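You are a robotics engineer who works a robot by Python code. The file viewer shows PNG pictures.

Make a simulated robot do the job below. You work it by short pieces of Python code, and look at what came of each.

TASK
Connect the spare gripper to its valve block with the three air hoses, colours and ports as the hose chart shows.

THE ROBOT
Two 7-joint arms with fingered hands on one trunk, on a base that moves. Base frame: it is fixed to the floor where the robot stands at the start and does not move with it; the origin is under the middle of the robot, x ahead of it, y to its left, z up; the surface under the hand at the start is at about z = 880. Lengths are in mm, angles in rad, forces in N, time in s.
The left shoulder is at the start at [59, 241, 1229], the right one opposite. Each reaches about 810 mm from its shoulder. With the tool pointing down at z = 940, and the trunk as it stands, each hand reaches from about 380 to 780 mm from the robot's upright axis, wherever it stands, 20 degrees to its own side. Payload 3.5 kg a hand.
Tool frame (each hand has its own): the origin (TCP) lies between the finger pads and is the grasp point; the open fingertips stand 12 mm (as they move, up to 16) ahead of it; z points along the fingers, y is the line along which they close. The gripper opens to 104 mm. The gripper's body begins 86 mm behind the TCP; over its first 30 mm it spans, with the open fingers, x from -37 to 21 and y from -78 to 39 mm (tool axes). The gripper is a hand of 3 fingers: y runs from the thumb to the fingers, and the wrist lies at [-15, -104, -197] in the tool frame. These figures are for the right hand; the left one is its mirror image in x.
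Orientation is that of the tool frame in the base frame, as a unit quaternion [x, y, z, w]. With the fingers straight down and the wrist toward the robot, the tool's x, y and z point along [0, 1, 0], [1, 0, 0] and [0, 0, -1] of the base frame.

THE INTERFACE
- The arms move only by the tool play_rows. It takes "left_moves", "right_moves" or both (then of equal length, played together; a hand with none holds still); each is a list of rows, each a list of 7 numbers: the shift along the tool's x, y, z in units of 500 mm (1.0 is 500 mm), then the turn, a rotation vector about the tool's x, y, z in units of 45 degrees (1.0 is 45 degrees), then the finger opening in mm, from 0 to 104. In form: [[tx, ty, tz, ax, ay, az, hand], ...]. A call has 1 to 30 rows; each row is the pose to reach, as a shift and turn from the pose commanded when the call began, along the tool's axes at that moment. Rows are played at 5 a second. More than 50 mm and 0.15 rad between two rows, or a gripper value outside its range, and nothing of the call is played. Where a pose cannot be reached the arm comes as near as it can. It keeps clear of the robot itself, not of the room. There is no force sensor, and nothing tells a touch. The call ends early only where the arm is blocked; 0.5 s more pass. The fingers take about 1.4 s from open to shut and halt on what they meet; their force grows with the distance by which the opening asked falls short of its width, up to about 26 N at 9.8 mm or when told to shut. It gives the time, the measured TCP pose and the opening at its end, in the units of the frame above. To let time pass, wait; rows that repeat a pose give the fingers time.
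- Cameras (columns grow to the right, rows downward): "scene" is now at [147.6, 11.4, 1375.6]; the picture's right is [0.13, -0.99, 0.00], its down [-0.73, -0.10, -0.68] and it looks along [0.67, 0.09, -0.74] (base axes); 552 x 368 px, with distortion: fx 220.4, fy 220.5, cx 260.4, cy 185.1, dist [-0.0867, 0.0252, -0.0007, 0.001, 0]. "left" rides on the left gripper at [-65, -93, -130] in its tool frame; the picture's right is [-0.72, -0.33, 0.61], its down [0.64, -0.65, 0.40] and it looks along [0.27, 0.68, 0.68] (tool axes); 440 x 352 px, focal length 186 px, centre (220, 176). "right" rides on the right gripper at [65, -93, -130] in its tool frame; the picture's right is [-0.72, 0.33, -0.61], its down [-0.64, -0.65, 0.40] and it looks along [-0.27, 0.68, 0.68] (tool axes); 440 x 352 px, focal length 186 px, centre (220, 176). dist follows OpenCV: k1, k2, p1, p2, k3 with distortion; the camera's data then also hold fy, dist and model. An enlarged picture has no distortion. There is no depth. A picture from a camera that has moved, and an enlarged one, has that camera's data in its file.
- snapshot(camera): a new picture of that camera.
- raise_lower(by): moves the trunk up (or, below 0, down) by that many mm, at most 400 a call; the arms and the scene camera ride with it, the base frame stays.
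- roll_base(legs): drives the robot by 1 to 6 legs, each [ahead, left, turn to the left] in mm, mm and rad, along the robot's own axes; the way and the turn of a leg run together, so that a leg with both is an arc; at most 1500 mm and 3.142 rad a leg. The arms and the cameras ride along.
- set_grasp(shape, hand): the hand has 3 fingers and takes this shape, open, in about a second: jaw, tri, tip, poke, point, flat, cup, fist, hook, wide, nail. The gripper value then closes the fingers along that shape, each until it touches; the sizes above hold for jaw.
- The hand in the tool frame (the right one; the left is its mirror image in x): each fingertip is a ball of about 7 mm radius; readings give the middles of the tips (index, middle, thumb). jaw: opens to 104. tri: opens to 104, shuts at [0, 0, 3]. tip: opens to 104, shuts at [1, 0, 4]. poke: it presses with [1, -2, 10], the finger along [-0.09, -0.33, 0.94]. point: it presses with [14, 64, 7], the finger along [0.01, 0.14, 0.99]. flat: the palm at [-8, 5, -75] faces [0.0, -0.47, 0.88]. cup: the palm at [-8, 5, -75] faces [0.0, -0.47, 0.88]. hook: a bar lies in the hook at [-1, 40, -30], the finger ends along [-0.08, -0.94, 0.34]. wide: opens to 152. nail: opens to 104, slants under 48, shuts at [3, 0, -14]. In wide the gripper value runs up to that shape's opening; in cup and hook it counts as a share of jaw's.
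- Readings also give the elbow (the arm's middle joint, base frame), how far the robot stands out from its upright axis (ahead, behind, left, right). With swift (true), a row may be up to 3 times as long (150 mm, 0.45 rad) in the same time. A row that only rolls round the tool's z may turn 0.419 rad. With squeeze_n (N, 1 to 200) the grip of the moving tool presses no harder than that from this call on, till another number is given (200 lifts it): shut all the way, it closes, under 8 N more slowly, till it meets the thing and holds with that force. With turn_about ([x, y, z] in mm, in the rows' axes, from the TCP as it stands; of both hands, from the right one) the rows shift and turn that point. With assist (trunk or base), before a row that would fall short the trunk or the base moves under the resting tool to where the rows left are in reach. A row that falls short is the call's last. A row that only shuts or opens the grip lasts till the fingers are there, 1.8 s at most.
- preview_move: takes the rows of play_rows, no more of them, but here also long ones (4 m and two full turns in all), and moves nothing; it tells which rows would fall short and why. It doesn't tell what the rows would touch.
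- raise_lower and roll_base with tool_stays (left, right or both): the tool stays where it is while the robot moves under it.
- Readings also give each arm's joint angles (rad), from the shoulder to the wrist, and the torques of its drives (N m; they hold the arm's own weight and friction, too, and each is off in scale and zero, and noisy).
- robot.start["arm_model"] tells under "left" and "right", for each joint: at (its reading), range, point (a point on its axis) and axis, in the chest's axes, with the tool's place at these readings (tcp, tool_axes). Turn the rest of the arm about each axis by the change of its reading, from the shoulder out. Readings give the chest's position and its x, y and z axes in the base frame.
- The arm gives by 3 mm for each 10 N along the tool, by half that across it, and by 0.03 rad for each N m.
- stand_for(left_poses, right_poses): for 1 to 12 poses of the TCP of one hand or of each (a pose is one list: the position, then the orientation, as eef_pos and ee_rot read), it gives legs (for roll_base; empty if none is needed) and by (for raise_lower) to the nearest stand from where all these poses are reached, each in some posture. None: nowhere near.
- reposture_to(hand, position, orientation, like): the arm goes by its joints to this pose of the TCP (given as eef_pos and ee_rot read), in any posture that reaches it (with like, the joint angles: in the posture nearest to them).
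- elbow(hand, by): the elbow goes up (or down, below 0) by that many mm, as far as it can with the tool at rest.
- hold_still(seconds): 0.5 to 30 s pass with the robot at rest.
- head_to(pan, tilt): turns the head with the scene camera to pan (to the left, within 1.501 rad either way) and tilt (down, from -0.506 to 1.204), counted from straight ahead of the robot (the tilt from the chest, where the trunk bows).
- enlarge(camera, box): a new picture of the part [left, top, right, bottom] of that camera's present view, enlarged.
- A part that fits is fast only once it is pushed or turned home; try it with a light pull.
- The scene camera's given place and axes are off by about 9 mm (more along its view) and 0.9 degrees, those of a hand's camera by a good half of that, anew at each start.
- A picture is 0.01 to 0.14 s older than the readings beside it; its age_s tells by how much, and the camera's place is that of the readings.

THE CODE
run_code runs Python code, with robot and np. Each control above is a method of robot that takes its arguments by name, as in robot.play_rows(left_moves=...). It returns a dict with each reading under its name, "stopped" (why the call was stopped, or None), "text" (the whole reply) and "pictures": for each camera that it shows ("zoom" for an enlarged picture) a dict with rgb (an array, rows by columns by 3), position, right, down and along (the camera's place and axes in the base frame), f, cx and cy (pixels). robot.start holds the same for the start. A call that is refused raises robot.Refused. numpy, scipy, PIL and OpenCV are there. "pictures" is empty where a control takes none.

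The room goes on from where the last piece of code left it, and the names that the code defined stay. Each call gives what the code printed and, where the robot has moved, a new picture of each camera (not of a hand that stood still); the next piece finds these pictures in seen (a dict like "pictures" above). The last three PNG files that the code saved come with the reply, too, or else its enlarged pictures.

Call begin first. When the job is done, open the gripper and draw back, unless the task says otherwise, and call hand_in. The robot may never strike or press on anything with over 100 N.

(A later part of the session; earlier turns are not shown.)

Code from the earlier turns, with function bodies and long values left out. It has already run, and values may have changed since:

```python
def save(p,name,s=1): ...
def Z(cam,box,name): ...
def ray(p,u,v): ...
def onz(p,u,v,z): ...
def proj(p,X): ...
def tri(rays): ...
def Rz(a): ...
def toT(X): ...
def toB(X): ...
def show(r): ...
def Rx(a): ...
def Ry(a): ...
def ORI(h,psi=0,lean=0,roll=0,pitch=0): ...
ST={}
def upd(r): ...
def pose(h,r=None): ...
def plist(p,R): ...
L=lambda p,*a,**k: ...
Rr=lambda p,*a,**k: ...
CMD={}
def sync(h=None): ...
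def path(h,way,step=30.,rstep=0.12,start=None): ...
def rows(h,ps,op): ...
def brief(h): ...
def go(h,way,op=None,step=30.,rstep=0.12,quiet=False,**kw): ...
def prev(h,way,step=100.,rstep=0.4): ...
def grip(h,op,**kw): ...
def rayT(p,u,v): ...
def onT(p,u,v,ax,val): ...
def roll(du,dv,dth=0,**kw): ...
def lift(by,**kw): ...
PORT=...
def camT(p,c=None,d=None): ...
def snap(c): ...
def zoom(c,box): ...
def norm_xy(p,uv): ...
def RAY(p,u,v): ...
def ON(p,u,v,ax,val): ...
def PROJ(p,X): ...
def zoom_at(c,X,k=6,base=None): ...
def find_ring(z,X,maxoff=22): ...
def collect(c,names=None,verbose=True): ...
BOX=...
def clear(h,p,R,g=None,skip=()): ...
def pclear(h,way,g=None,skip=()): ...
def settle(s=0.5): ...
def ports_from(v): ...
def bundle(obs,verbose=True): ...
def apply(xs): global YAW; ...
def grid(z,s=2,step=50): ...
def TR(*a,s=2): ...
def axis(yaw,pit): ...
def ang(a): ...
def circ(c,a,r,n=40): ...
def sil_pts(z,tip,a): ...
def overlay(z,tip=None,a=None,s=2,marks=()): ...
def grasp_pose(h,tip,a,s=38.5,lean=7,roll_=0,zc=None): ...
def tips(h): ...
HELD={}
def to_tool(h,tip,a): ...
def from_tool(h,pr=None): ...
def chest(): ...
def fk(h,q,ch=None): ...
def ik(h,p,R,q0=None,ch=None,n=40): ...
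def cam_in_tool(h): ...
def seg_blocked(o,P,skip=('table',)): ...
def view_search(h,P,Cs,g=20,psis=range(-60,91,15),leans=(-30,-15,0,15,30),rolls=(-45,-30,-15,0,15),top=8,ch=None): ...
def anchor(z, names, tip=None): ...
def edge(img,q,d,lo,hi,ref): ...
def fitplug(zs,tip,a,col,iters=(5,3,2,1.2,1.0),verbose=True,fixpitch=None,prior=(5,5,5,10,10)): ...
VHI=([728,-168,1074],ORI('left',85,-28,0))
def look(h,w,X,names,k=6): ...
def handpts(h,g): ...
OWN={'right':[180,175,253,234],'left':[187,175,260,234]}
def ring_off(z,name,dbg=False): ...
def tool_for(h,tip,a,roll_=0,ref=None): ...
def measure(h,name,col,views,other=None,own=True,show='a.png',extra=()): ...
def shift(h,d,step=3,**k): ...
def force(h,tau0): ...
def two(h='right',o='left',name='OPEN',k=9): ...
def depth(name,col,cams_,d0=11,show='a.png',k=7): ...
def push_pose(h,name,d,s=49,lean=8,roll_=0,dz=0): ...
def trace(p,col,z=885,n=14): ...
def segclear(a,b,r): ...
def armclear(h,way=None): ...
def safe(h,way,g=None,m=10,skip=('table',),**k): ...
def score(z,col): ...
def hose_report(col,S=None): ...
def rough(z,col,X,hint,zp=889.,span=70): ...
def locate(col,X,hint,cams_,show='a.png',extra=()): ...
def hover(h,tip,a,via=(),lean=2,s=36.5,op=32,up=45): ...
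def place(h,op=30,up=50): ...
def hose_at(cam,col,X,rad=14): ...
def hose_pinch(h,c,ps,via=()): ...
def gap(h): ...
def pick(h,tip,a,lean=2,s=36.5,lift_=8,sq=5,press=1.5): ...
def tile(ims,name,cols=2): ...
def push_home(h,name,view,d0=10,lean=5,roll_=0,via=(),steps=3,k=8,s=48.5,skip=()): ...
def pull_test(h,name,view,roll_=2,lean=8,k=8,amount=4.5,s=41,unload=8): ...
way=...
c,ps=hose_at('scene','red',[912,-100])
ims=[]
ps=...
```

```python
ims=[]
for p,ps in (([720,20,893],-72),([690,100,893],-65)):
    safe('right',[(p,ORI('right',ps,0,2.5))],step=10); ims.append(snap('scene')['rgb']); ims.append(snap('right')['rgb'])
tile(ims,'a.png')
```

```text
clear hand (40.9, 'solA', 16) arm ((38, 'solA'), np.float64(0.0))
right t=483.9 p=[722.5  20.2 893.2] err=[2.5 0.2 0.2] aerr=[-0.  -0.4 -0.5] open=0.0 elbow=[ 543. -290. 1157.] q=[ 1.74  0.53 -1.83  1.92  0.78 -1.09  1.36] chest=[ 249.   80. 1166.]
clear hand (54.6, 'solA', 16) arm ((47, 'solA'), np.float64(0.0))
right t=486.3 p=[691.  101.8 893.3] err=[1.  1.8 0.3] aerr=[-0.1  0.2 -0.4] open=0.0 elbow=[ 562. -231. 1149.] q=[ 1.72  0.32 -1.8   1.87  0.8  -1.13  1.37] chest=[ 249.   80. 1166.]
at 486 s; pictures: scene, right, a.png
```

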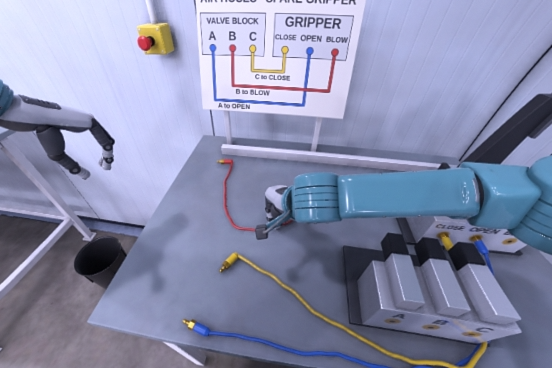

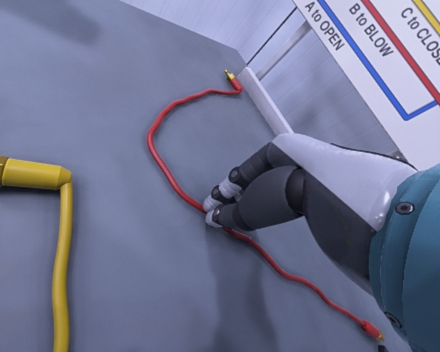

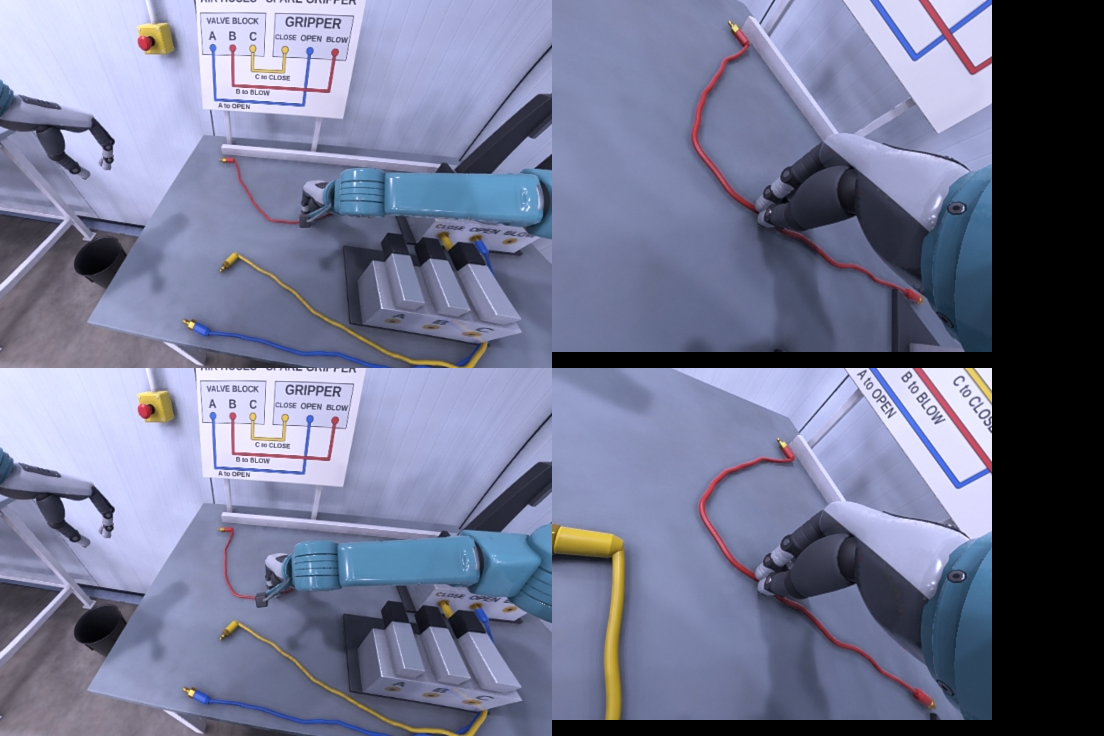

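```python
safe('right',[([680,205,893],ORI('right',-68,0,2.5))],step=10)
grip('right',30,quiet=True); safe('right',[([682,200,950],None),([720,40,985],ORI('right',-70,0,0))],step=25); settle()
S=snap('right'); P=trace(S,'red'); k=P[:,1].argmin(); print(P[k])
rR=locate('red',P[k]+[-5,12,0],-68,['right','scene'],'b.png')
pg,Rg=grasp_pose('right',rR[0],rR[1],s=36,lean=2,roll_=2.5)
print(pg,pclear('right',[(pg+[0,0,90],Rg),(pg,Rg)],32,('table',)),armclear('right',[(pg+[0,0,45],Rg),(pg,Rg)]))
```

```text
clear hand (110.7, 'solA', 16) arm ((62, 'solA'), np.float64(0.0))
right t=491.8 p=[681.  207.  894.6] err=[1.  2.  1.6] aerr=[-0.  -0.1 -0.4] open=0.0 elbow=[ 570. -121. 1143.] q=[ 1.68 -0.03 -1.76  1.59  0.81 -1.23  1.45] chest=[ 249.   80. 1166.]
clear hand (121.9, 'vplate', 2) arm ((79, 'solA'), np.float64(0.0))
right t=495.3 p=[720.7  41.9 986.1] err=[0.7 1.9 1.1] aerr=[ 0.4 -0.1 -0.4] open=28.9 elbow=[ 548. -277. 1189.] q=[ 1.84  0.49 -1.62  1.88  1.08 -1.24  1.15] chest=[ 251.   78. 1163.]
[802.31  -98.295 885.   ]
   right off [-0.3 -0.4] {'boot': (26, 0.38, 0.34), 'cone': (3, -0.22, 0.03), 'hex': (5, 0.31, 0.03), 'nose': (4, -0.11, 0.02), 'junc': (6, -0.19, 0.28), 'tip': (3, 0.08, 0.0)}
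   scene off [0.4 1.5] {'boot': (26, 0.39, 0.22), 'cone': (3, 0.39, 0.02), 'hex': (6, -0.06, 0.05), 'nose': (4, 0.08, 0.02), 'junc': (6, 0.0, 0.21)}
tip [ 807.9  -114.6   888.35] yaw,pitch [-67.1    0.01] sd [0.84 0.65 0.48 0.19 0.1 ]
[793.718 -81.382 891.644] (43.2, 'solA', 17) ((25, 'cross'), np.float64(0.1))
at 496 s; pictures: scene, right, b.png
```

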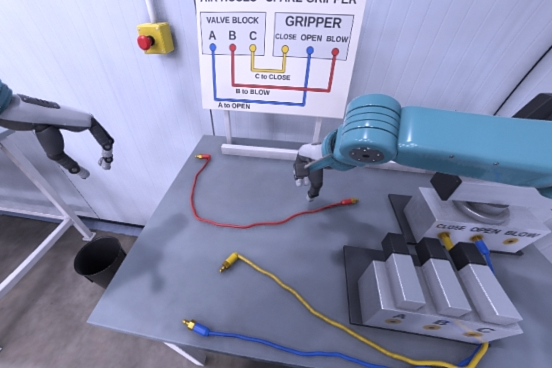

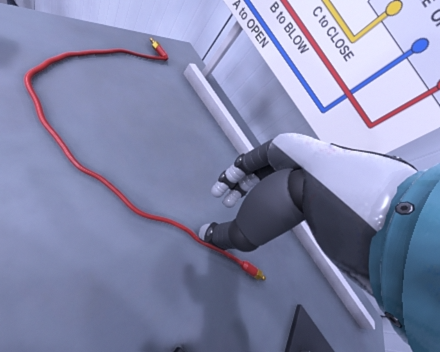

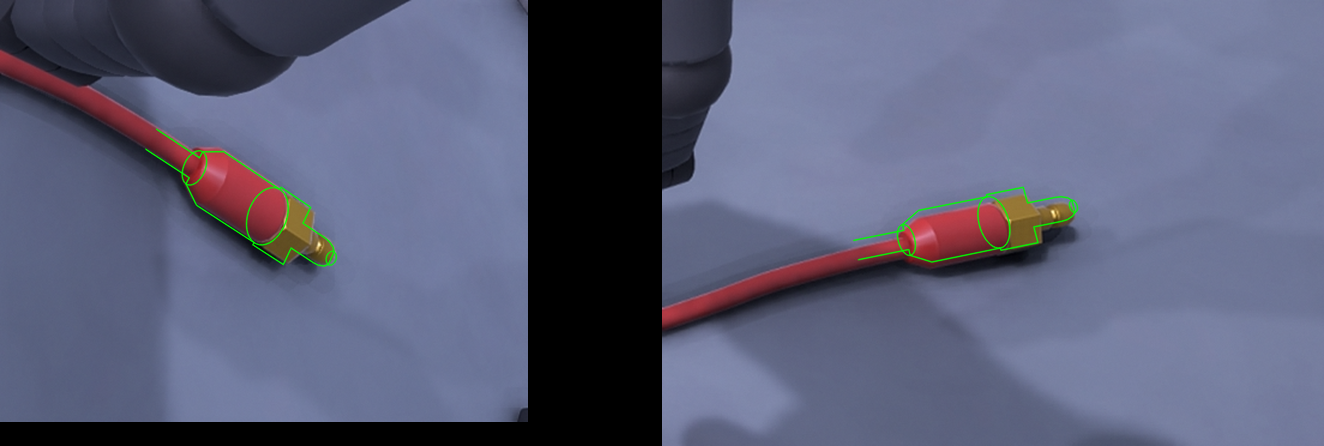

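```python
hover('right',*rR,via=[([770,-40,985],None)],up=45,s=36)
t2=locate('red',rR[0]-rR[1]*30,-67,['right'],None); print(t2[0]-rR[0])
if np.linalg.norm(t2[0]-rR[0])<3: rR=((rR[0]+t2[0])/2,t2[1])
ims=pick('right',*rR,s=36,press=2.6,sq=7); print(ST['right_fingertips'])
way=[([785,-70,925],None),([740,-30,945],ORI('right',-85,2,2.5)),([625,-15,945],ORI('right',-85,2,2.5))]; prev('right',way)
safe('right',way,step=15,g=15); settle()
ims.append(zoom('right',OWN['right'])['rgb']); tile(ims,'a.png',3); print(ST['right_fingertips'])
```

```text
clear hand (65.0, 'cross', 16) arm ((43, 'gfingL'), np.float64(0.0))
   right off [-0.9  0.7] {'boot': (26, 0.32, 0.19), 'cone': (3, -0.0, 0.04), 'hex': (1, 0.07, 0.0), 'junc': (6, -0.02, 0.14)}
tip [ 807.55 -114.09  888.53] yaw,pitch [-67.15   0.01] sd [1.05 0.79 0.49 0.51 0.1 ]
[-0.35   0.508  0.178]
right t=502.5 p=[793.5 -81.1 890.7] err=[-0.  -0.   0.6] aerr=[ 0.1 -0.4 -0.1] open=20.2 elbow=[ 511. -340. 1135.] q=[ 1.63  0.73 -1.68  1.68  0.97 -0.86  0.78] chest=[ 250.   80. 1166.]
[[804.4, -66.8, 887.3], [812.8, -83.1, 888.8], [781.6, -85.8, 888.4]]
gap 26.2 9.4
right t=506.8 p=[794.9 -80.3 902.4] err=[1.3 0.8 1.7] aerr=[ 0.  -0.3 -0.1] open=9.1 elbow=[ 510. -340. 1140.] q=[ 1.65  0.73 -1.68  1.69  0.99 -0.88  0.77] chest=[ 250.   80. 1166.]
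gap 26.0 held (array([-36.109,   0.   ,   4.72 ]), array([-0.999,  0.   ,  0.034]))
[[8.8, 11.3, 4.1], [-9.5, 12.0, 4.0], [-0.7, -14.3, 2.6]]
preview right 4 : every row is in reach
right fingertips at the last pose, as now bent (base frame): [[615.0, 160.0, 941.0], [622.0, 144.0, 942.0], [595.0, 142.0, 942.0]]
clear hand (46.5, 'valve', 8) arm ((51, 'cross'), np.float64(0.2))
right t=510.3 p=[624.7 -13.8 946.1] err=[-0.3  1.2  1.1] aerr=[-0.1 -0.3  0.2] open=7.4 elbow=[ 534. -311. 1157.] q=[ 1.72  0.61 -1.65  2.36  0.81 -1.61  1.65] chest=[ 250.   79. 1166.]
[[8.8, 11.3, 4.1], [-9.5, 12.0, 4.0], [0.0, -13.9, 4.0]]
at 511 s; pictures: scene, right, a.png
```

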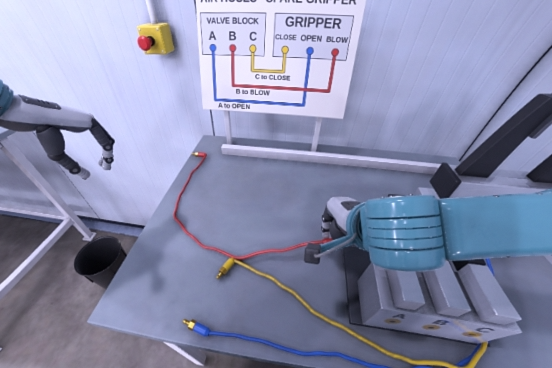

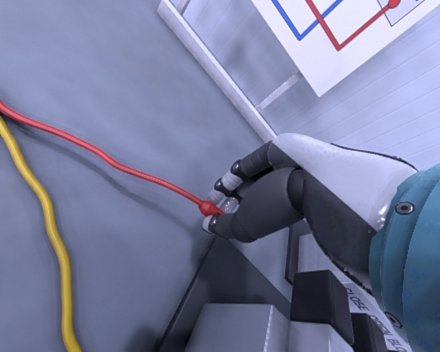

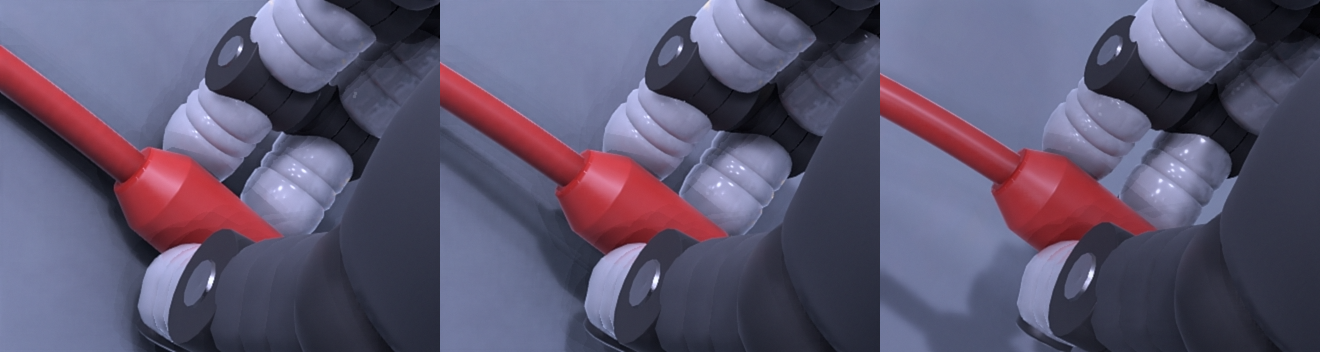

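```python
safe('right',[([622,-20,990],ORI('right',-85,2,6))],step=12,g=15)
roll(-160,0); print(pose('right')[0],gap('right')); a=snap('scene')['rgb']
roll(-75,0,tool_stays='right'); settle(); brief('right')
way=[([452,-70,975],ORI('right',-85,2,18)),([450,-150,940],ORI('right',-85,2,26))]
prev('right',way); safe('right',way,g=15,m=8,step=12); print(gap('right'))
tile([a,zoom('right',OWN['right'])['rgb']],'a.png')
```

```text
clear hand (45.7, 'valve', 5) arm ((95, 'solC'), np.float64(0.0))
right t=512.8 p=[621.5 -20.4 989.1] err=[-0.5 -0.4 -0.9] aerr=[ 0.3 -0.3 -0.2] open=7.4 elbow=[ 527. -314. 1183.] q=[ 1.8   0.64 -1.59  2.42  0.88 -1.66  1.66] chest=[ 250.   81. 1168.]
base [33.8 81.7] 0.1 stopped None stands [482.0, 240.0, 605.0, 456.0]
[463.153 -17.882 990.8  ] 26.0
base [-43.5  78.9] 0.1 stopped None stands [555.0, 240.0, 605.0, 453.0]
right t=517.2 p=[463.8 -17.1 990.1] err=[ 0.3  0.4 -0.7] aerr=[-0.   0.   0.2] open=8.0 elbow=[ 298. -315. 1179.] q=[ 1.8   0.63 -1.59  2.14  0.87 -1.49  1.46] chest=[  16.   80. 1166.]
preview right 2 : every row is in reach
right fingertips at the last pose, as now bent (base frame): [[482.0, -17.0, 940.0], [488.0, -32.0, 941.0], [463.0, -33.0, 931.0]]
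clear hand (10.9, 'valve', 1) arm ((76, 'wall'), np.float64(0.1))
right t=520.3 p=[ 451.7 -149.6  939.3] err=[ 1.7  0.4 -0.7] aerr=[0.1 0.  0.1] open=9.3 elbow=[ 174. -430. 1135.] q=[ 1.55  1.18 -1.78  2.44  0.1  -1.19  1.56] chest=[  15.   80. 1166.]
25.2
at 520 s; pictures: scene, right, left, a.png
```

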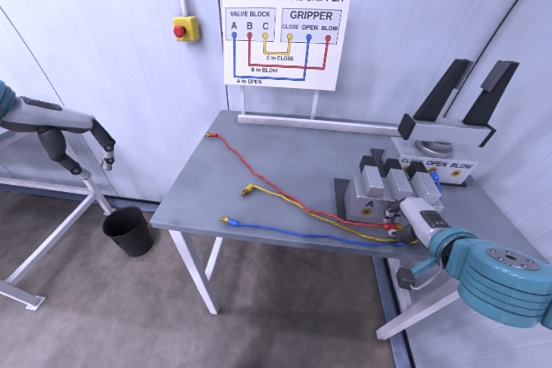

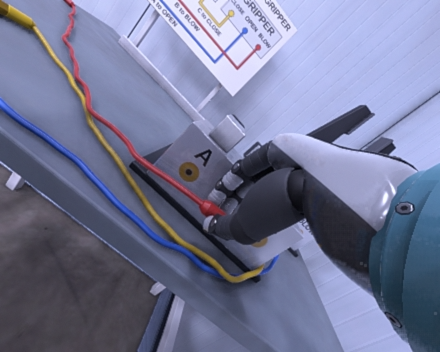

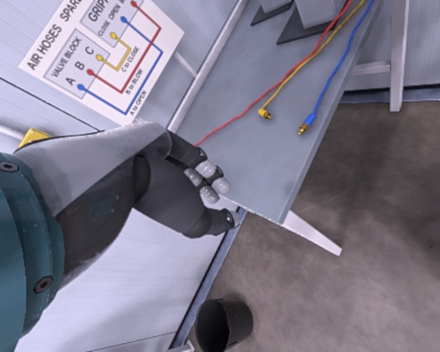

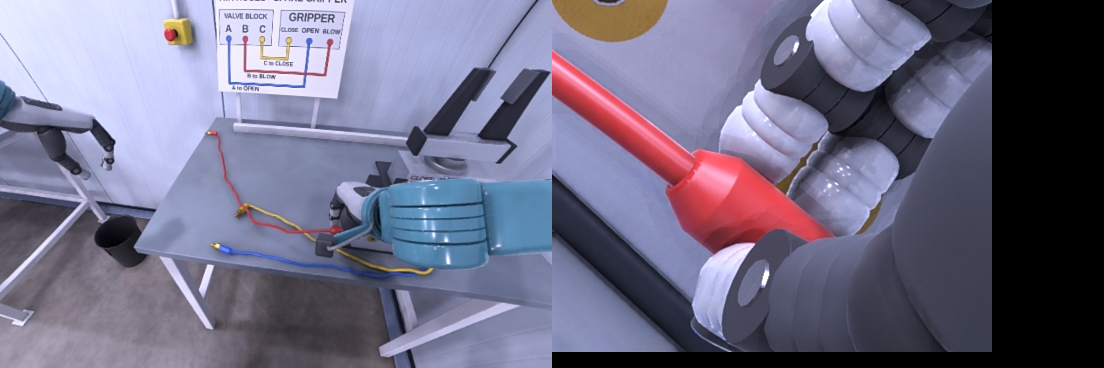

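```python
way=[([448,-230,940],ORI('right',-85,2,26)),([452,-320,945],ORI('right',-80,2,18)),([490,-395,950],ORI('right',-50,2,0))]
prev('right',way); safe('right',way,g=15,m=8,step=12); print(gap('right'),ST['stands out']); a=snap('scene')['rgb']
safe('right',[([495,-400,945],ORI('right',-32,2,-8))],g=15,step=10)
roll(105,0); print(pose('right')[0],gap('right'),ST['stands out'])
tile([a,zoom('right',OWN['right'])['rgb']],'a.png')
```

```text
preview right 4 : every row is in reach
right fingertips at the last pose, as now bent (base frame): [[577.0, -241.0, 945.0], [590.0, -250.0, 946.0], [569.0, -266.0, 946.0]]
clear hand (15.3, 'valve', 1) arm ((42, 'wall'), np.float64(0.4))
right t=525.5 p=[ 491.2 -394.7  949. ] err=[ 1.2  0.3 -1. ] aerr=[ 0.1 -0.1  0.2] open=9.9 elbow=[ 140. -446. 1158.] q=[ 1.67  1.32 -1.56  1.33  2.   -1.02 -0.83] chest=[  14.   79. 1170.]
24.8 [583.0, 240.0, 605.0, 602.0]
clear hand (55.0, 'wall', 16) arm ((55, 'wall'), np.float64(0.0))
right t=526.4 p=[ 496.3 -400.   944.1] err=[ 1.3  0.  -0.9] aerr=[-0.   0.   0.4] open=10.5 elbow=[ 187. -422. 1163.] q=[ 1.68  1.14 -1.53  1.07  2.   -1.3  -1.16] chest=[  15.   80. 1170.]
base [60.5 78.4] 0.0 stopped None stands [584.0, 240.0, 605.0, 601.0]
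[ 599.606 -399.606  943.9  ] 25.0 [584.0, 240.0, 605.0, 601.0]
at 528 s; pictures: scene, right, left, a.png
```

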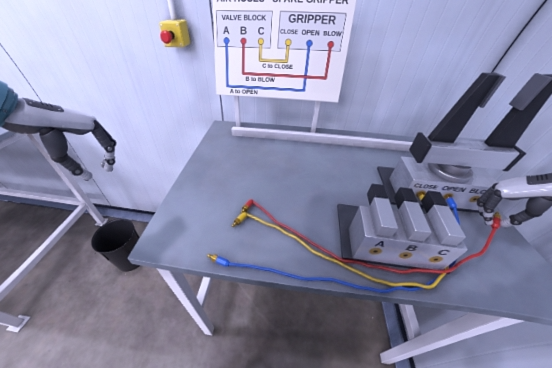

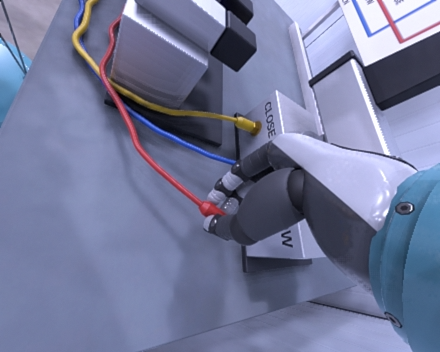

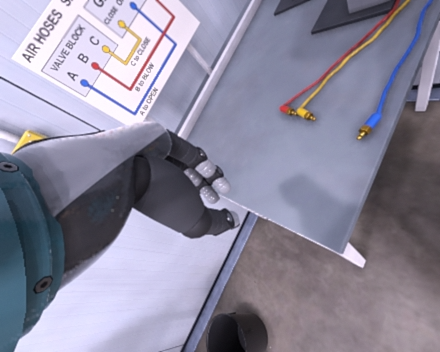

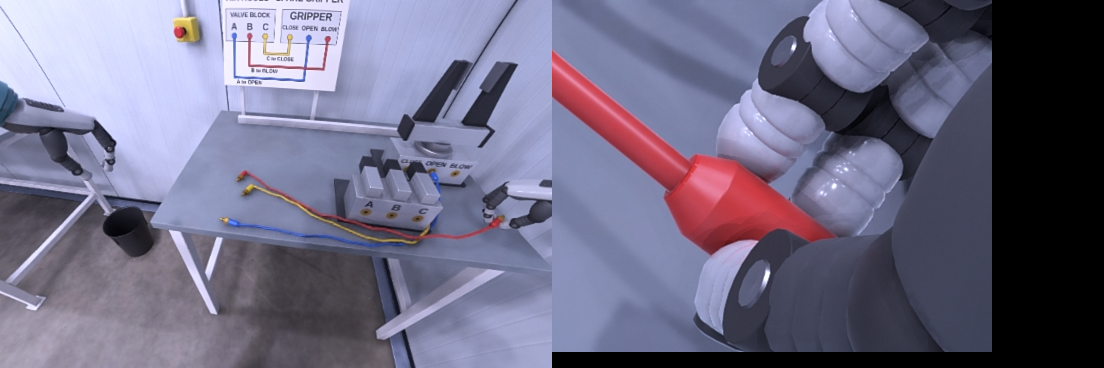

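```python
roll(130,0,tool_stays='right'); settle(); brief('right')
aB=axis(YAW['BLOW'],0); HELD['right']=(np.array([-36.5,0,4.5]),np.array([-1,0.0,-0.03]))
for rl in(-15,-8,-3,3): print(rl,[clear('right',*tool_for('right',PORT['BLOW']+aB*d,axis(YAW['BLOW'],2),rl),12,('table',)) for d in(-15,10)],clear('right',*tool_for('right',PORT['BLOW']+aB*10,axis(YAW['BLOW'],2),rl),12,('table','grip')))
pre=tool_for('right',PORT['BLOW']-aB*14,axis(YAW['BLOW'],3),-3)
prev('right',[pre,tool_for('right',PORT['BLOW']+aB*18,axis(YAW['BLOW'],2),-3)])
safe('right',[([610,-402,940],ORI('right',-15,2,-5)),pre],g=12,m=5,step=8,rstep=0.06); settle(); print(ST['stands out'])
VMID=([715,-70,1000],ORI('left',25,5,-15))
safe('left',[([700,150,1060],ORI('left',35,5,-10)),VMID],op=20,step=40,quiet=True); settle()
t,a=measure('right','BLOW','red',[None,VHI])
```

```text
base [188.5  81.6] 0.2 stopped None stands [483.0, 240.0, 605.0, 612.0]
right t=531.7 p=[ 600.2 -398.8  944.9] err=[-0.4 -0.1  0.1] aerr=[0. 0. 0.] open=10.2 elbow=[ 287. -460. 1167.] q=[ 1.61  1.6  -1.5   1.68  1.98 -1.22 -1.03] chest=[ 247.   81. 1170.]
-15 [(26.2, 'grip', 7), (1.2, 'grip', 7)] (5.5, 'gfingR', 16)
-8 [(26.3, 'grip', 7), (1.3, 'grip', 7)] (4.0, 'cross', 15)
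-3 [(26.5, 'grip', 7), (1.8, 'grip', 7)] (3.7, 'cross', 15)
3 [(6.0, 'wall', 16), (2.8, 'grip', 7)] (6.3, 'wall', 16)
preview right 3 : every row is in reach
right fingertips at the last pose, as now bent (base frame): [[734.0, -211.0, 930.0], [751.0, -206.0, 930.0], [749.0, -233.0, 933.0]]
clear hand (26.3, 'grip', 7) arm ((27, 'wall'), np.float64(0.0))
right t=534.1 p=[ 631.3 -403.9  933.4] err=[-0.8  0.5 -1.4] aerr=[ 0.3 -0.1 -0.1] open=9.6 elbow=[ 369. -447. 1151.] q=[ 1.57  1.33 -1.47  1.24  2.15 -1.56 -1.7 ] chest=[ 247.   81. 1170.]
[490.0, 240.0, 605.0, 632.0]
clear hand (89.7, 'solA', 8) arm ((176, 'solA'), np.float64(0.2))
left anchor [-0.76  1.83]
left anchor [-0.77  1.54]
   left off [-0. -0.] {'boot': (6, 0.35, 0.15), 'nose': (5, 0.02, 0.03)}
   left off [-0.  0.] {'boot': (2, 0.44, 0.35), 'nose': (6, -0.01, 0.07)}
   right off [-0.4  0.1] {'boot': (18, 0.15, 0.3), 'junc': (1, 0.02, 0.0)}
tip [ 664.73 -405.76  933.63] yaw,pitch [-0.49  8.07] sd [0.79 0.36 0.3  0.6  0.47]
along -17.95  lateral(left+) -1.37  height 2.46 | yaw err -1.14 pitch 8.07 held (array([-33.697,  -1.832,   0.653]), array([-0.993, -0.02 , -0.116])) open 9.0
at 541 s; pictures: scene, right, left, a.png
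```

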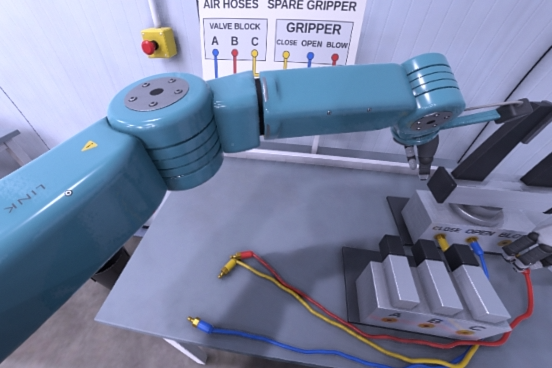

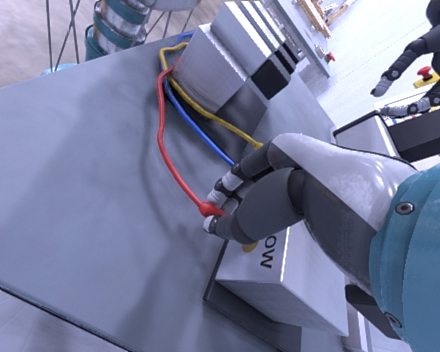

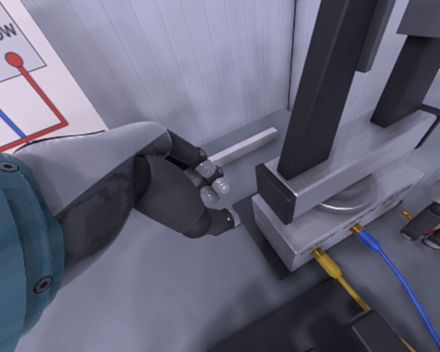

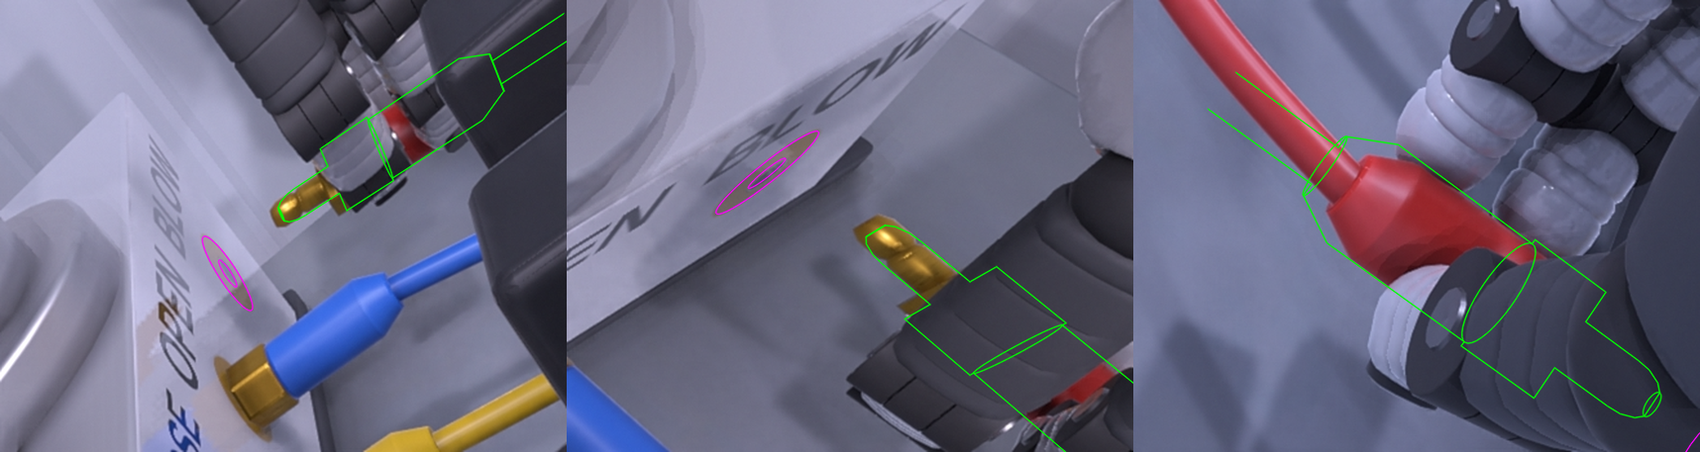

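```python
t,a=from_tool('right'); HELD['right']=to_tool('right',t+a*3.3,a)
shift('right',aB*8.5+[0,1.4,-2.8],step=3); settle()
t,a=measure('right','BLOW','red',[None,VMID],own=False)
```

```text
right t=542.2 p=[ 639.7 -402.3  931.3] err=[-0.9  0.7 -0.7] aerr=[ 0.  -0.1 -0.2] open=9.3 elbow=[ 378. -441. 1157.] q=[ 1.52  1.28 -1.44  1.18  2.14 -1.55 -1.71] chest=[ 245.   80. 1178.]
left anchor [-0.57  1.45]
left anchor [-0.44 -0.36]
   left off [-0. -0.] {'boot': (3, 0.06, 0.42), 'nose': (8, -0.01, 0.02), 'tip': (3, -0.09, 0.0)}
   left off [ 0. -0.] {'boot': (7, 0.19, 0.29), 'nose': (8, 0.0, 0.08), 'tip': (3, 0.11, 0.0)}
tip [ 675.74 -404.76  930.59] yaw,pitch [-3.36  6.93] sd [0.14 0.39 0.3  0.88 0.63]
along -6.93  lateral(left+) -0.49  height -0.57 | yaw err -4.00 pitch 6.93 held (array([-36.112,  -2.636,   1.688]), array([-0.993, -0.069, -0.094])) open 8.0
at 546 s; pictures: scene, right, left, a.png
```

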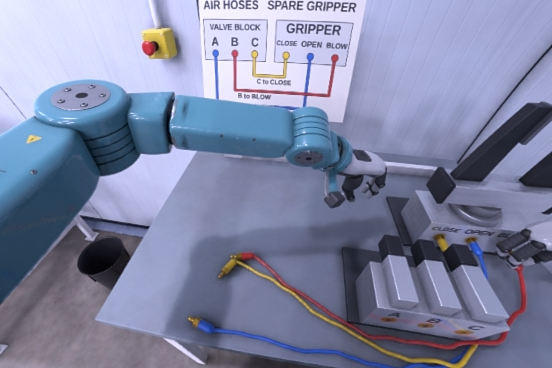

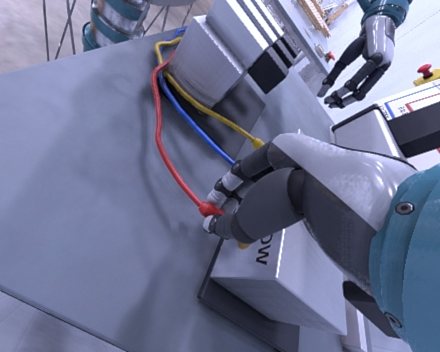

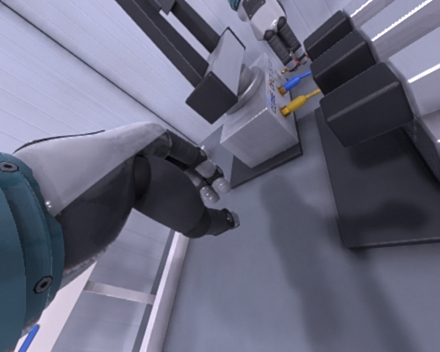

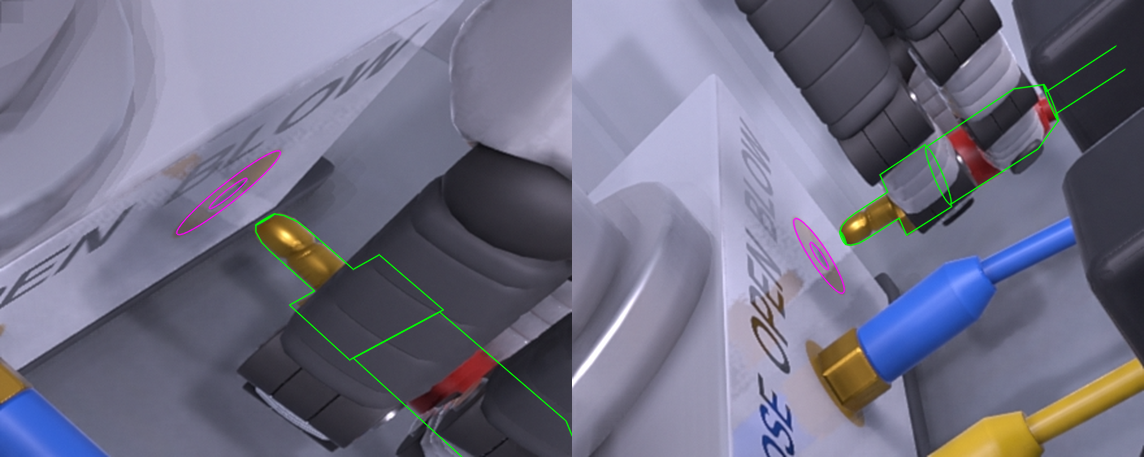

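```python
tau0=ST['right_joint torques']; ims=[]
shift('right',[0,0.5,0.7],quiet=True); shift('right',aB*11,step=2.5); print(force('right',tau0)); two(name='BLOW',k=10)
shift('right',aB*2.5+[0,-1.0,2.8],step=1.5); print(force('right',tau0)); two(name='BLOW',k=10)
tile(ims,'a.png')
```

```text
right t=547.2 p=[ 650.8 -402.6  933.5] err=[-0.8 -0.3  0.8] aerr=[ 0.  -0.1 -0.2] open=8.0 elbow=[ 390. -437. 1159.] q=[ 1.52  1.24 -1.44  1.12  2.13 -1.56 -1.73] chest=[ 243.   81. 1180.]
[ 3.6  0.5 -0.3]
right t=548.2 p=[ 652.3 -402.2  936. ] err=[-1.7  1.1  0.5] aerr=[ 0.2  0.2 -0.2] open=7.9 elbow=[ 392. -437. 1157.] q=[ 1.53  1.23 -1.43  1.11  2.12 -1.57 -1.72] chest=[ 243.   81. 1180.]
[ 5.9  0.3 -1.1]
at 548 s; pictures: scene, right, a.png
```

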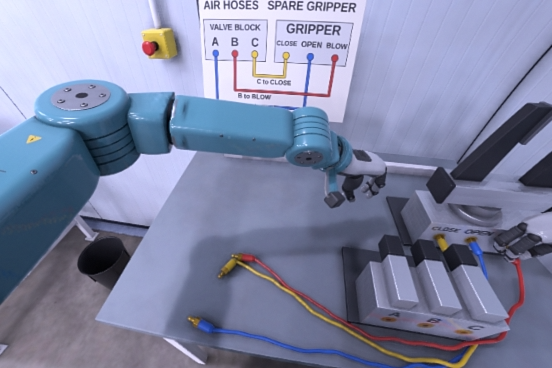

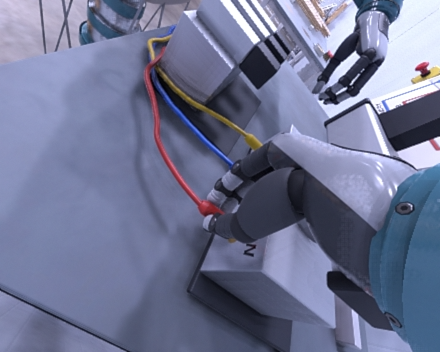

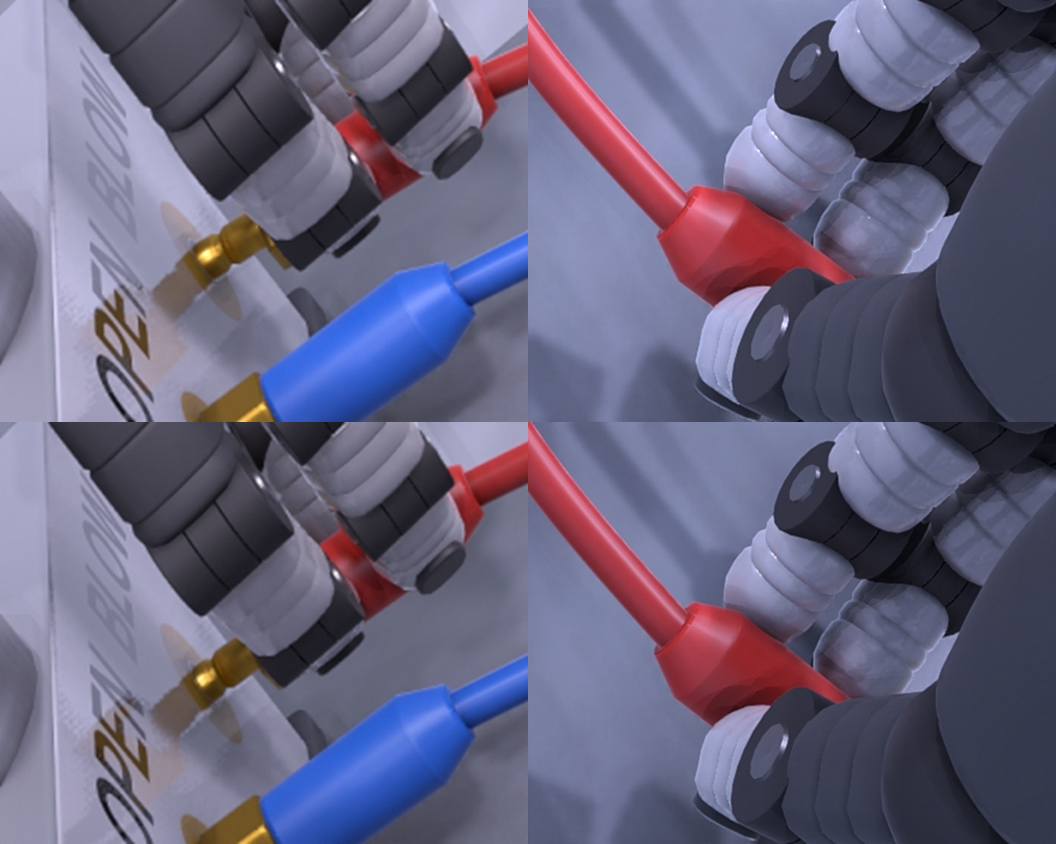

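```python
ims=[]
shift('right',aB*3+[0,-0.5,1.0],step=1.5,squeeze_n=10); print(force('right',tau0),gap('right'))
shift('right',aB*3,step=1.5,squeeze_n=12); print(force('right',tau0),gap('right'),np.round(np.array(ST['right_joint torques'])-tau0,2)); two(name='BLOW',k=10)
shift('right',aB*3,step=1.5,squeeze_n=15); print(force('right',tau0),gap('right'),np.round(np.array(ST['right_joint torques'])-tau0,2)); two(name='BLOW',k=10)
tile(ims,'a.png')
```

```text
right t=549.1 p=[ 654.7 -403.2  937.8] err=[-2.4  0.6  1.3] aerr=[ 0.2  0.2 -0.1] open=9.0 elbow=[ 393. -431. 1155.] q=[ 1.53  1.22 -1.43  1.09  2.12 -1.58 -1.73] chest=[ 243.   81. 1180.]
[ 6.4 -1.1  0. ] 23.8
right t=549.7 p=[ 655.9 -404.7  935.5] err=[-4.2 -1.  -1. ] aerr=[ 0.1  0.3 -0.1] open=8.3 elbow=[ 399. -434. 1157.] q=[ 1.54  1.21 -1.43  1.07  2.12 -1.59 -1.74] chest=[ 244.   80. 1180.]
[ 9.7  0.2 -0.8] 22.8 [ 2.65 -3.11  1.12 -0.76 -0.14  1.38 -0.29]
right t=550.7 p=[ 657.7 -403.4  935.6] err=[-5.4  0.3 -0.9] aerr=[ 0.2  0.4 -0.1] open=7.8 elbow=[ 400. -429. 1158.] q=[ 1.54  1.2  -1.43  1.05  2.12 -1.6  -1.74] chest=[ 244.   80. 1180.]
[13.  -0.4 -1.6] 23.2 [ 3.08 -3.75  1.57 -1.18 -0.11  2.04 -0.46]
at 551 s; pictures: scene, right, a.png
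```

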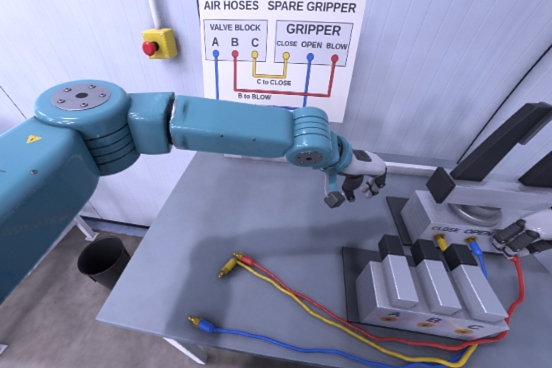

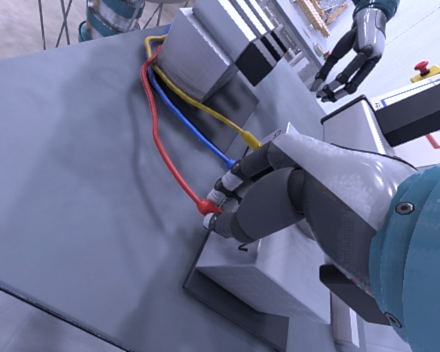

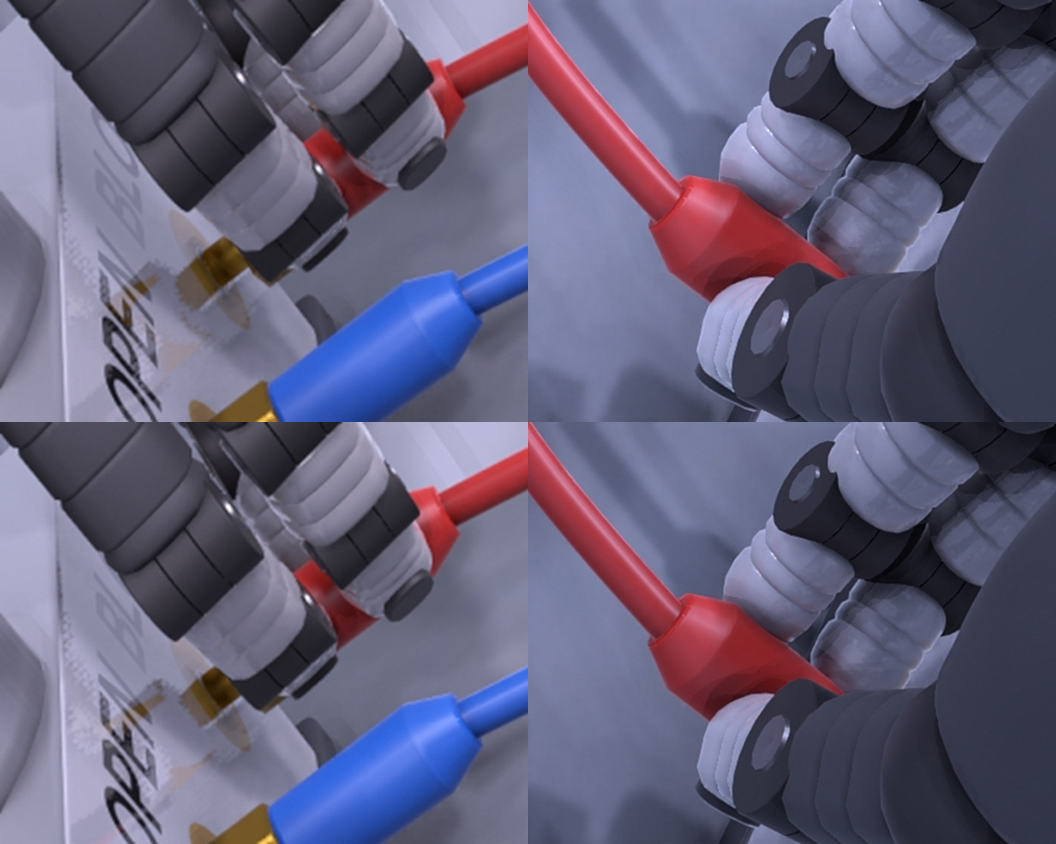

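```python
shift('right',-aB*5,step=2,squeeze_n=6,quiet=True); grip('right',18,quiet=True); grip('right',24,quiet=True); p,R=CMD['right']
BOX['plugBLOW']=([636,-413,922],[682,-395,940])
way=[(p+[-10,0,0]-R[:,2]*8,None),(p+[-20,0,0]-R[:,2]*35,None),([615,-390,995],ORI('right',-10,5,-8))]
print(pclear('right',way,24,('table','plugBLOW')),clear('right',np.array(way[-1][0]),way[-1][1],104))
go('right',way,step=10); upd(robot.set_grasp(shape='tip',hand='right')); grip('right',24,quiet=True); settle(); sync('right')
zs_,t,an=depth('BLOW','red',['left','right'],d0=9); t,a=fitplug(zs_,t,an,'red'); print(t-PORT['BLOW'])
tile([overlay(z,t,a,1.3,['BLOW']) for z in zs_],'b.png',3)
def cone_grip(h,name,view,d0=10,lean=7,roll_=0,via=(),k=8,s=51.5,dz=-1.6):
    an=axis(YAW[name],0); pp,Rp=push_pose(h,name,d0,s,lean,roll_,dz)
    way=list(via)+[(pp-Rp[:,2]*32,Rp),(pp-Rp[:,2]*12,Rp)]
    c=pclear(h,way+[(pp,Rp),(pp+an*8,Rp)],24,('table','plug'+name)); print(c,armclear(h,way)); assert c[0]>3
    go(h,way,op=24,step=12,quiet=True); settle(); e=pose(h)[0]-CMD[h][0]; CMD[h]=(CMD[h][0]+e*0.6,CMD[h][1])
    go(h,[(pp,Rp)],step=5,quiet=True); settle(); brief(h); tau=ST[h+'_joint torques']
    A=[overlay(zoom_at(view,PORT[name]-an*25,k),s=1.1),overlay(zoom(h,OWN[h]),s=1.1)]
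    grip(h,0,squeeze_n=12,quiet=True); settle(); print('closed',force(h,tau),ST[h+'_fingertips'])
    A+=[overlay(zoom_at(view,PORT[name]-an*25,k),s=1.1),overlay(zoom(h,OWN[h]),s=1.1)]; tile(A,'a.png',2); return tau
tau0=cone_grip('right','BLOW','left',d0=float((t-PORT['BLOW'])[0]),lean=8,roll_=-4,k=9)
```

```text
(7.4, 'grip', 7) (36.5, 'plugOPEN', 1)
right t=556.1 p=[ 613.5 -390.1  996.1] err=[-1.5 -0.1  1.1] aerr=[0.  0.2 0. ] open=21.7 elbow=[ 320. -457. 1176.] q=[ 1.61  1.48 -1.35  1.56  2.03 -1.48 -1.35] chest=[ 244.   80. 1180.]
   left off [-0.2 -0.4] {'boot': (26, 0.47, 0.06), 'cone': (3, -0.02, 0.01), 'hex': (6, -0.03, 0.18), 'nose': (3, 0.01, 0.15), 'junc': (3, 0.06, 0.25)}
   right off [ 0.  -0.5] {'boot': (13, 0.05, 0.11), 'cone': (1, 0.55, 0.0), 'junc': (5, -0.04, 0.2)}
tip [ 694.06 -402.65  930.5 ] yaw,pitch [0.47 2.87] sd [0.56 0.8  0.77 0.63 0.36]
[11.4    1.535 -0.667]
(12.8, 'grip', 4) ((31, 'wall'), np.float64(0.0))
right t=563.3 p=[ 641.5 -402.9  932.9] err=[-0.9  1.3  0.2] aerr=[ 0.1 -0.  -0.2] open=22.4 elbow=[ 353. -450. 1160.] q=[ 1.46  1.36 -1.38  1.3   2.13 -1.44 -1.75] chest=[ 244.   80. 1180.]
closed [ 3.8  1.5 -2. ] [[1.9, 11.4, 3.6], [-9.9, -3.2, -52.8], [0.1, -11.0, 3.3]]
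at 565 s; pictures: scene, right, b.png, a.png
```

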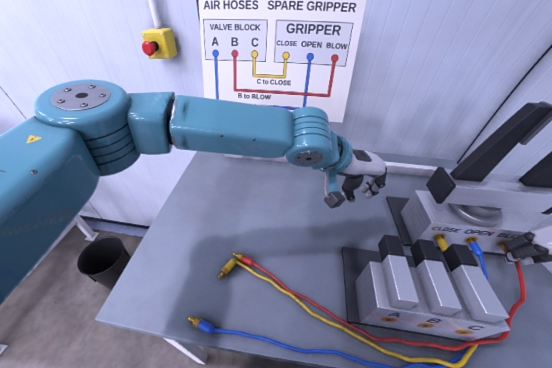

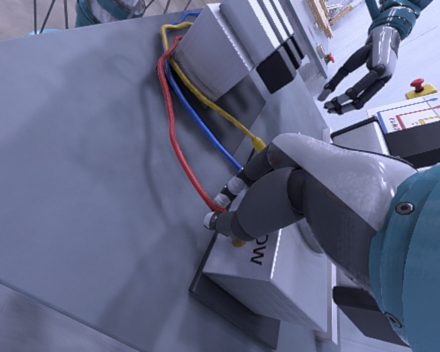

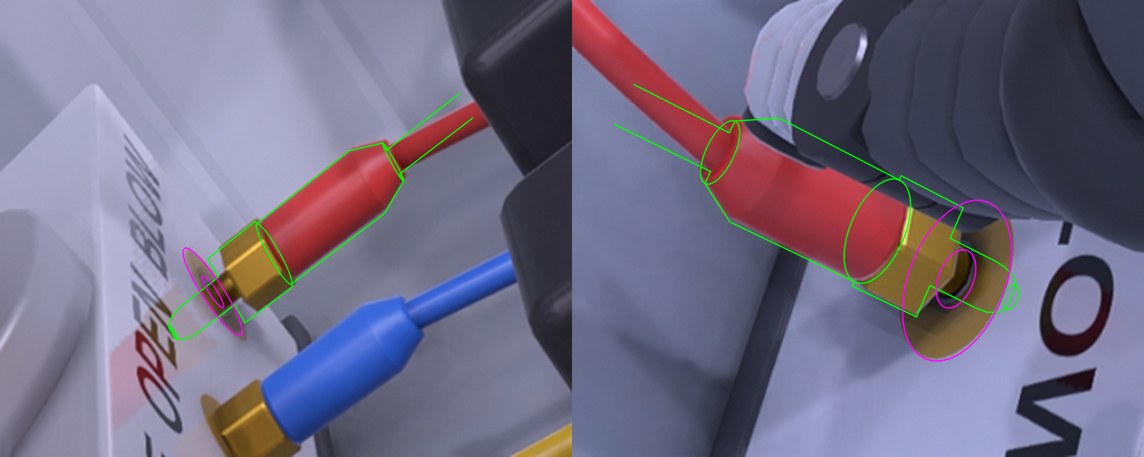

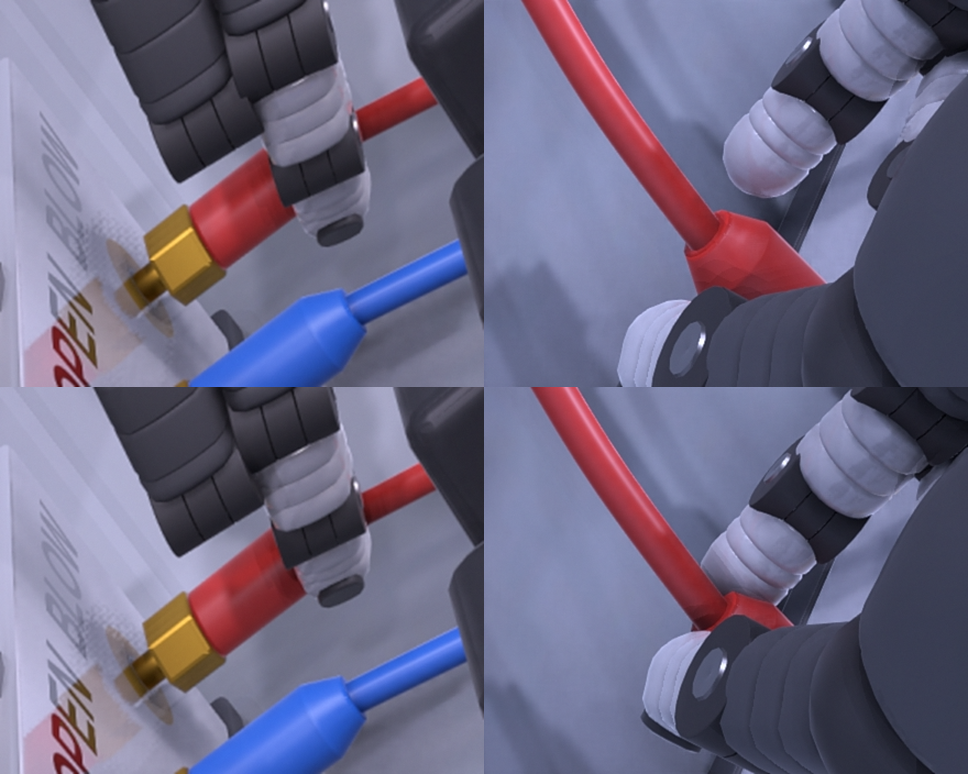

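```python
def drive_home(h,name,view,tau,steps=(4,4,3,3,2.5),k=9):
    an=axis(YAW[name],0); A=[];B=[]; tot=0
    for i,d in enumerate(steps):
        p1=pose(h)[0]; shift(h,an*d+[0,0,-0.25],step=2,squeeze_n=22); F=force(h,tau); print('F',F); tot+=d
        if i>=1: A.append(overlay(zoom_at(view,PORT[name]-an*18,k),s=1.1)); B.append(overlay(zoom(h,OWN[h]),s=1.1))
        if i>=2 and ((pose(h)[0]-p1)@an>3.0 or F[0]>26): break
    tile(A[-3:]+B[-3:],'a.png',len(A[-3:])); return (CMD[h][0]-pose(h)[0])@an
lag=drive_home('right','BLOW','left',tau0,steps=(4,4,3,3),k=10)
```

```text
right t=565.8 p=[ 641.8 -403.3  932.9] err=[-4.6  0.7  0.4] aerr=[ 0.1  0.4 -0.4] open=6.0 elbow=[ 355. -448. 1156.] q=[ 1.46  1.35 -1.38  1.29  2.13 -1.44 -1.75] chest=[ 243.   81. 1180.]
F [10.8  1.8 -2.6]
right t=566.8 p=[ 643.9 -405.   931.7] err=[-6.5 -0.9 -0.5] aerr=[ 0.2  0.4 -0. ] open=6.0 elbow=[ 360. -446. 1154.] q=[ 1.46  1.34 -1.38  1.27  2.12 -1.45 -1.76] chest=[ 243.   81. 1180.]
F [17.4  1.4 -3. ]
right t=567.5 p=[ 643.7 -404.9  930.6] err=[-9.7 -0.9 -1.4] aerr=[ 0.2  0.8 -0. ] open=6.0 elbow=[ 362. -448. 1157.] q=[ 1.46  1.33 -1.38  1.26  2.12 -1.46 -1.76] chest=[ 243.   81. 1180.]
F [22.5  1.  -3.7]
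right t=568.2 p=[ 644.7 -403.9  932.4] err=[-11.7   0.    0.7] aerr=[-0.3  0.8  0.3] open=6.0 elbow=[ 367. -445. 1156.] q=[ 1.47  1.32 -1.38  1.25  2.11 -1.46 -1.76] chest=[ 242.   81. 1180.]
F [25.   0.6 -3.1]
at 568 s; pictures: scene, right, a.png
```

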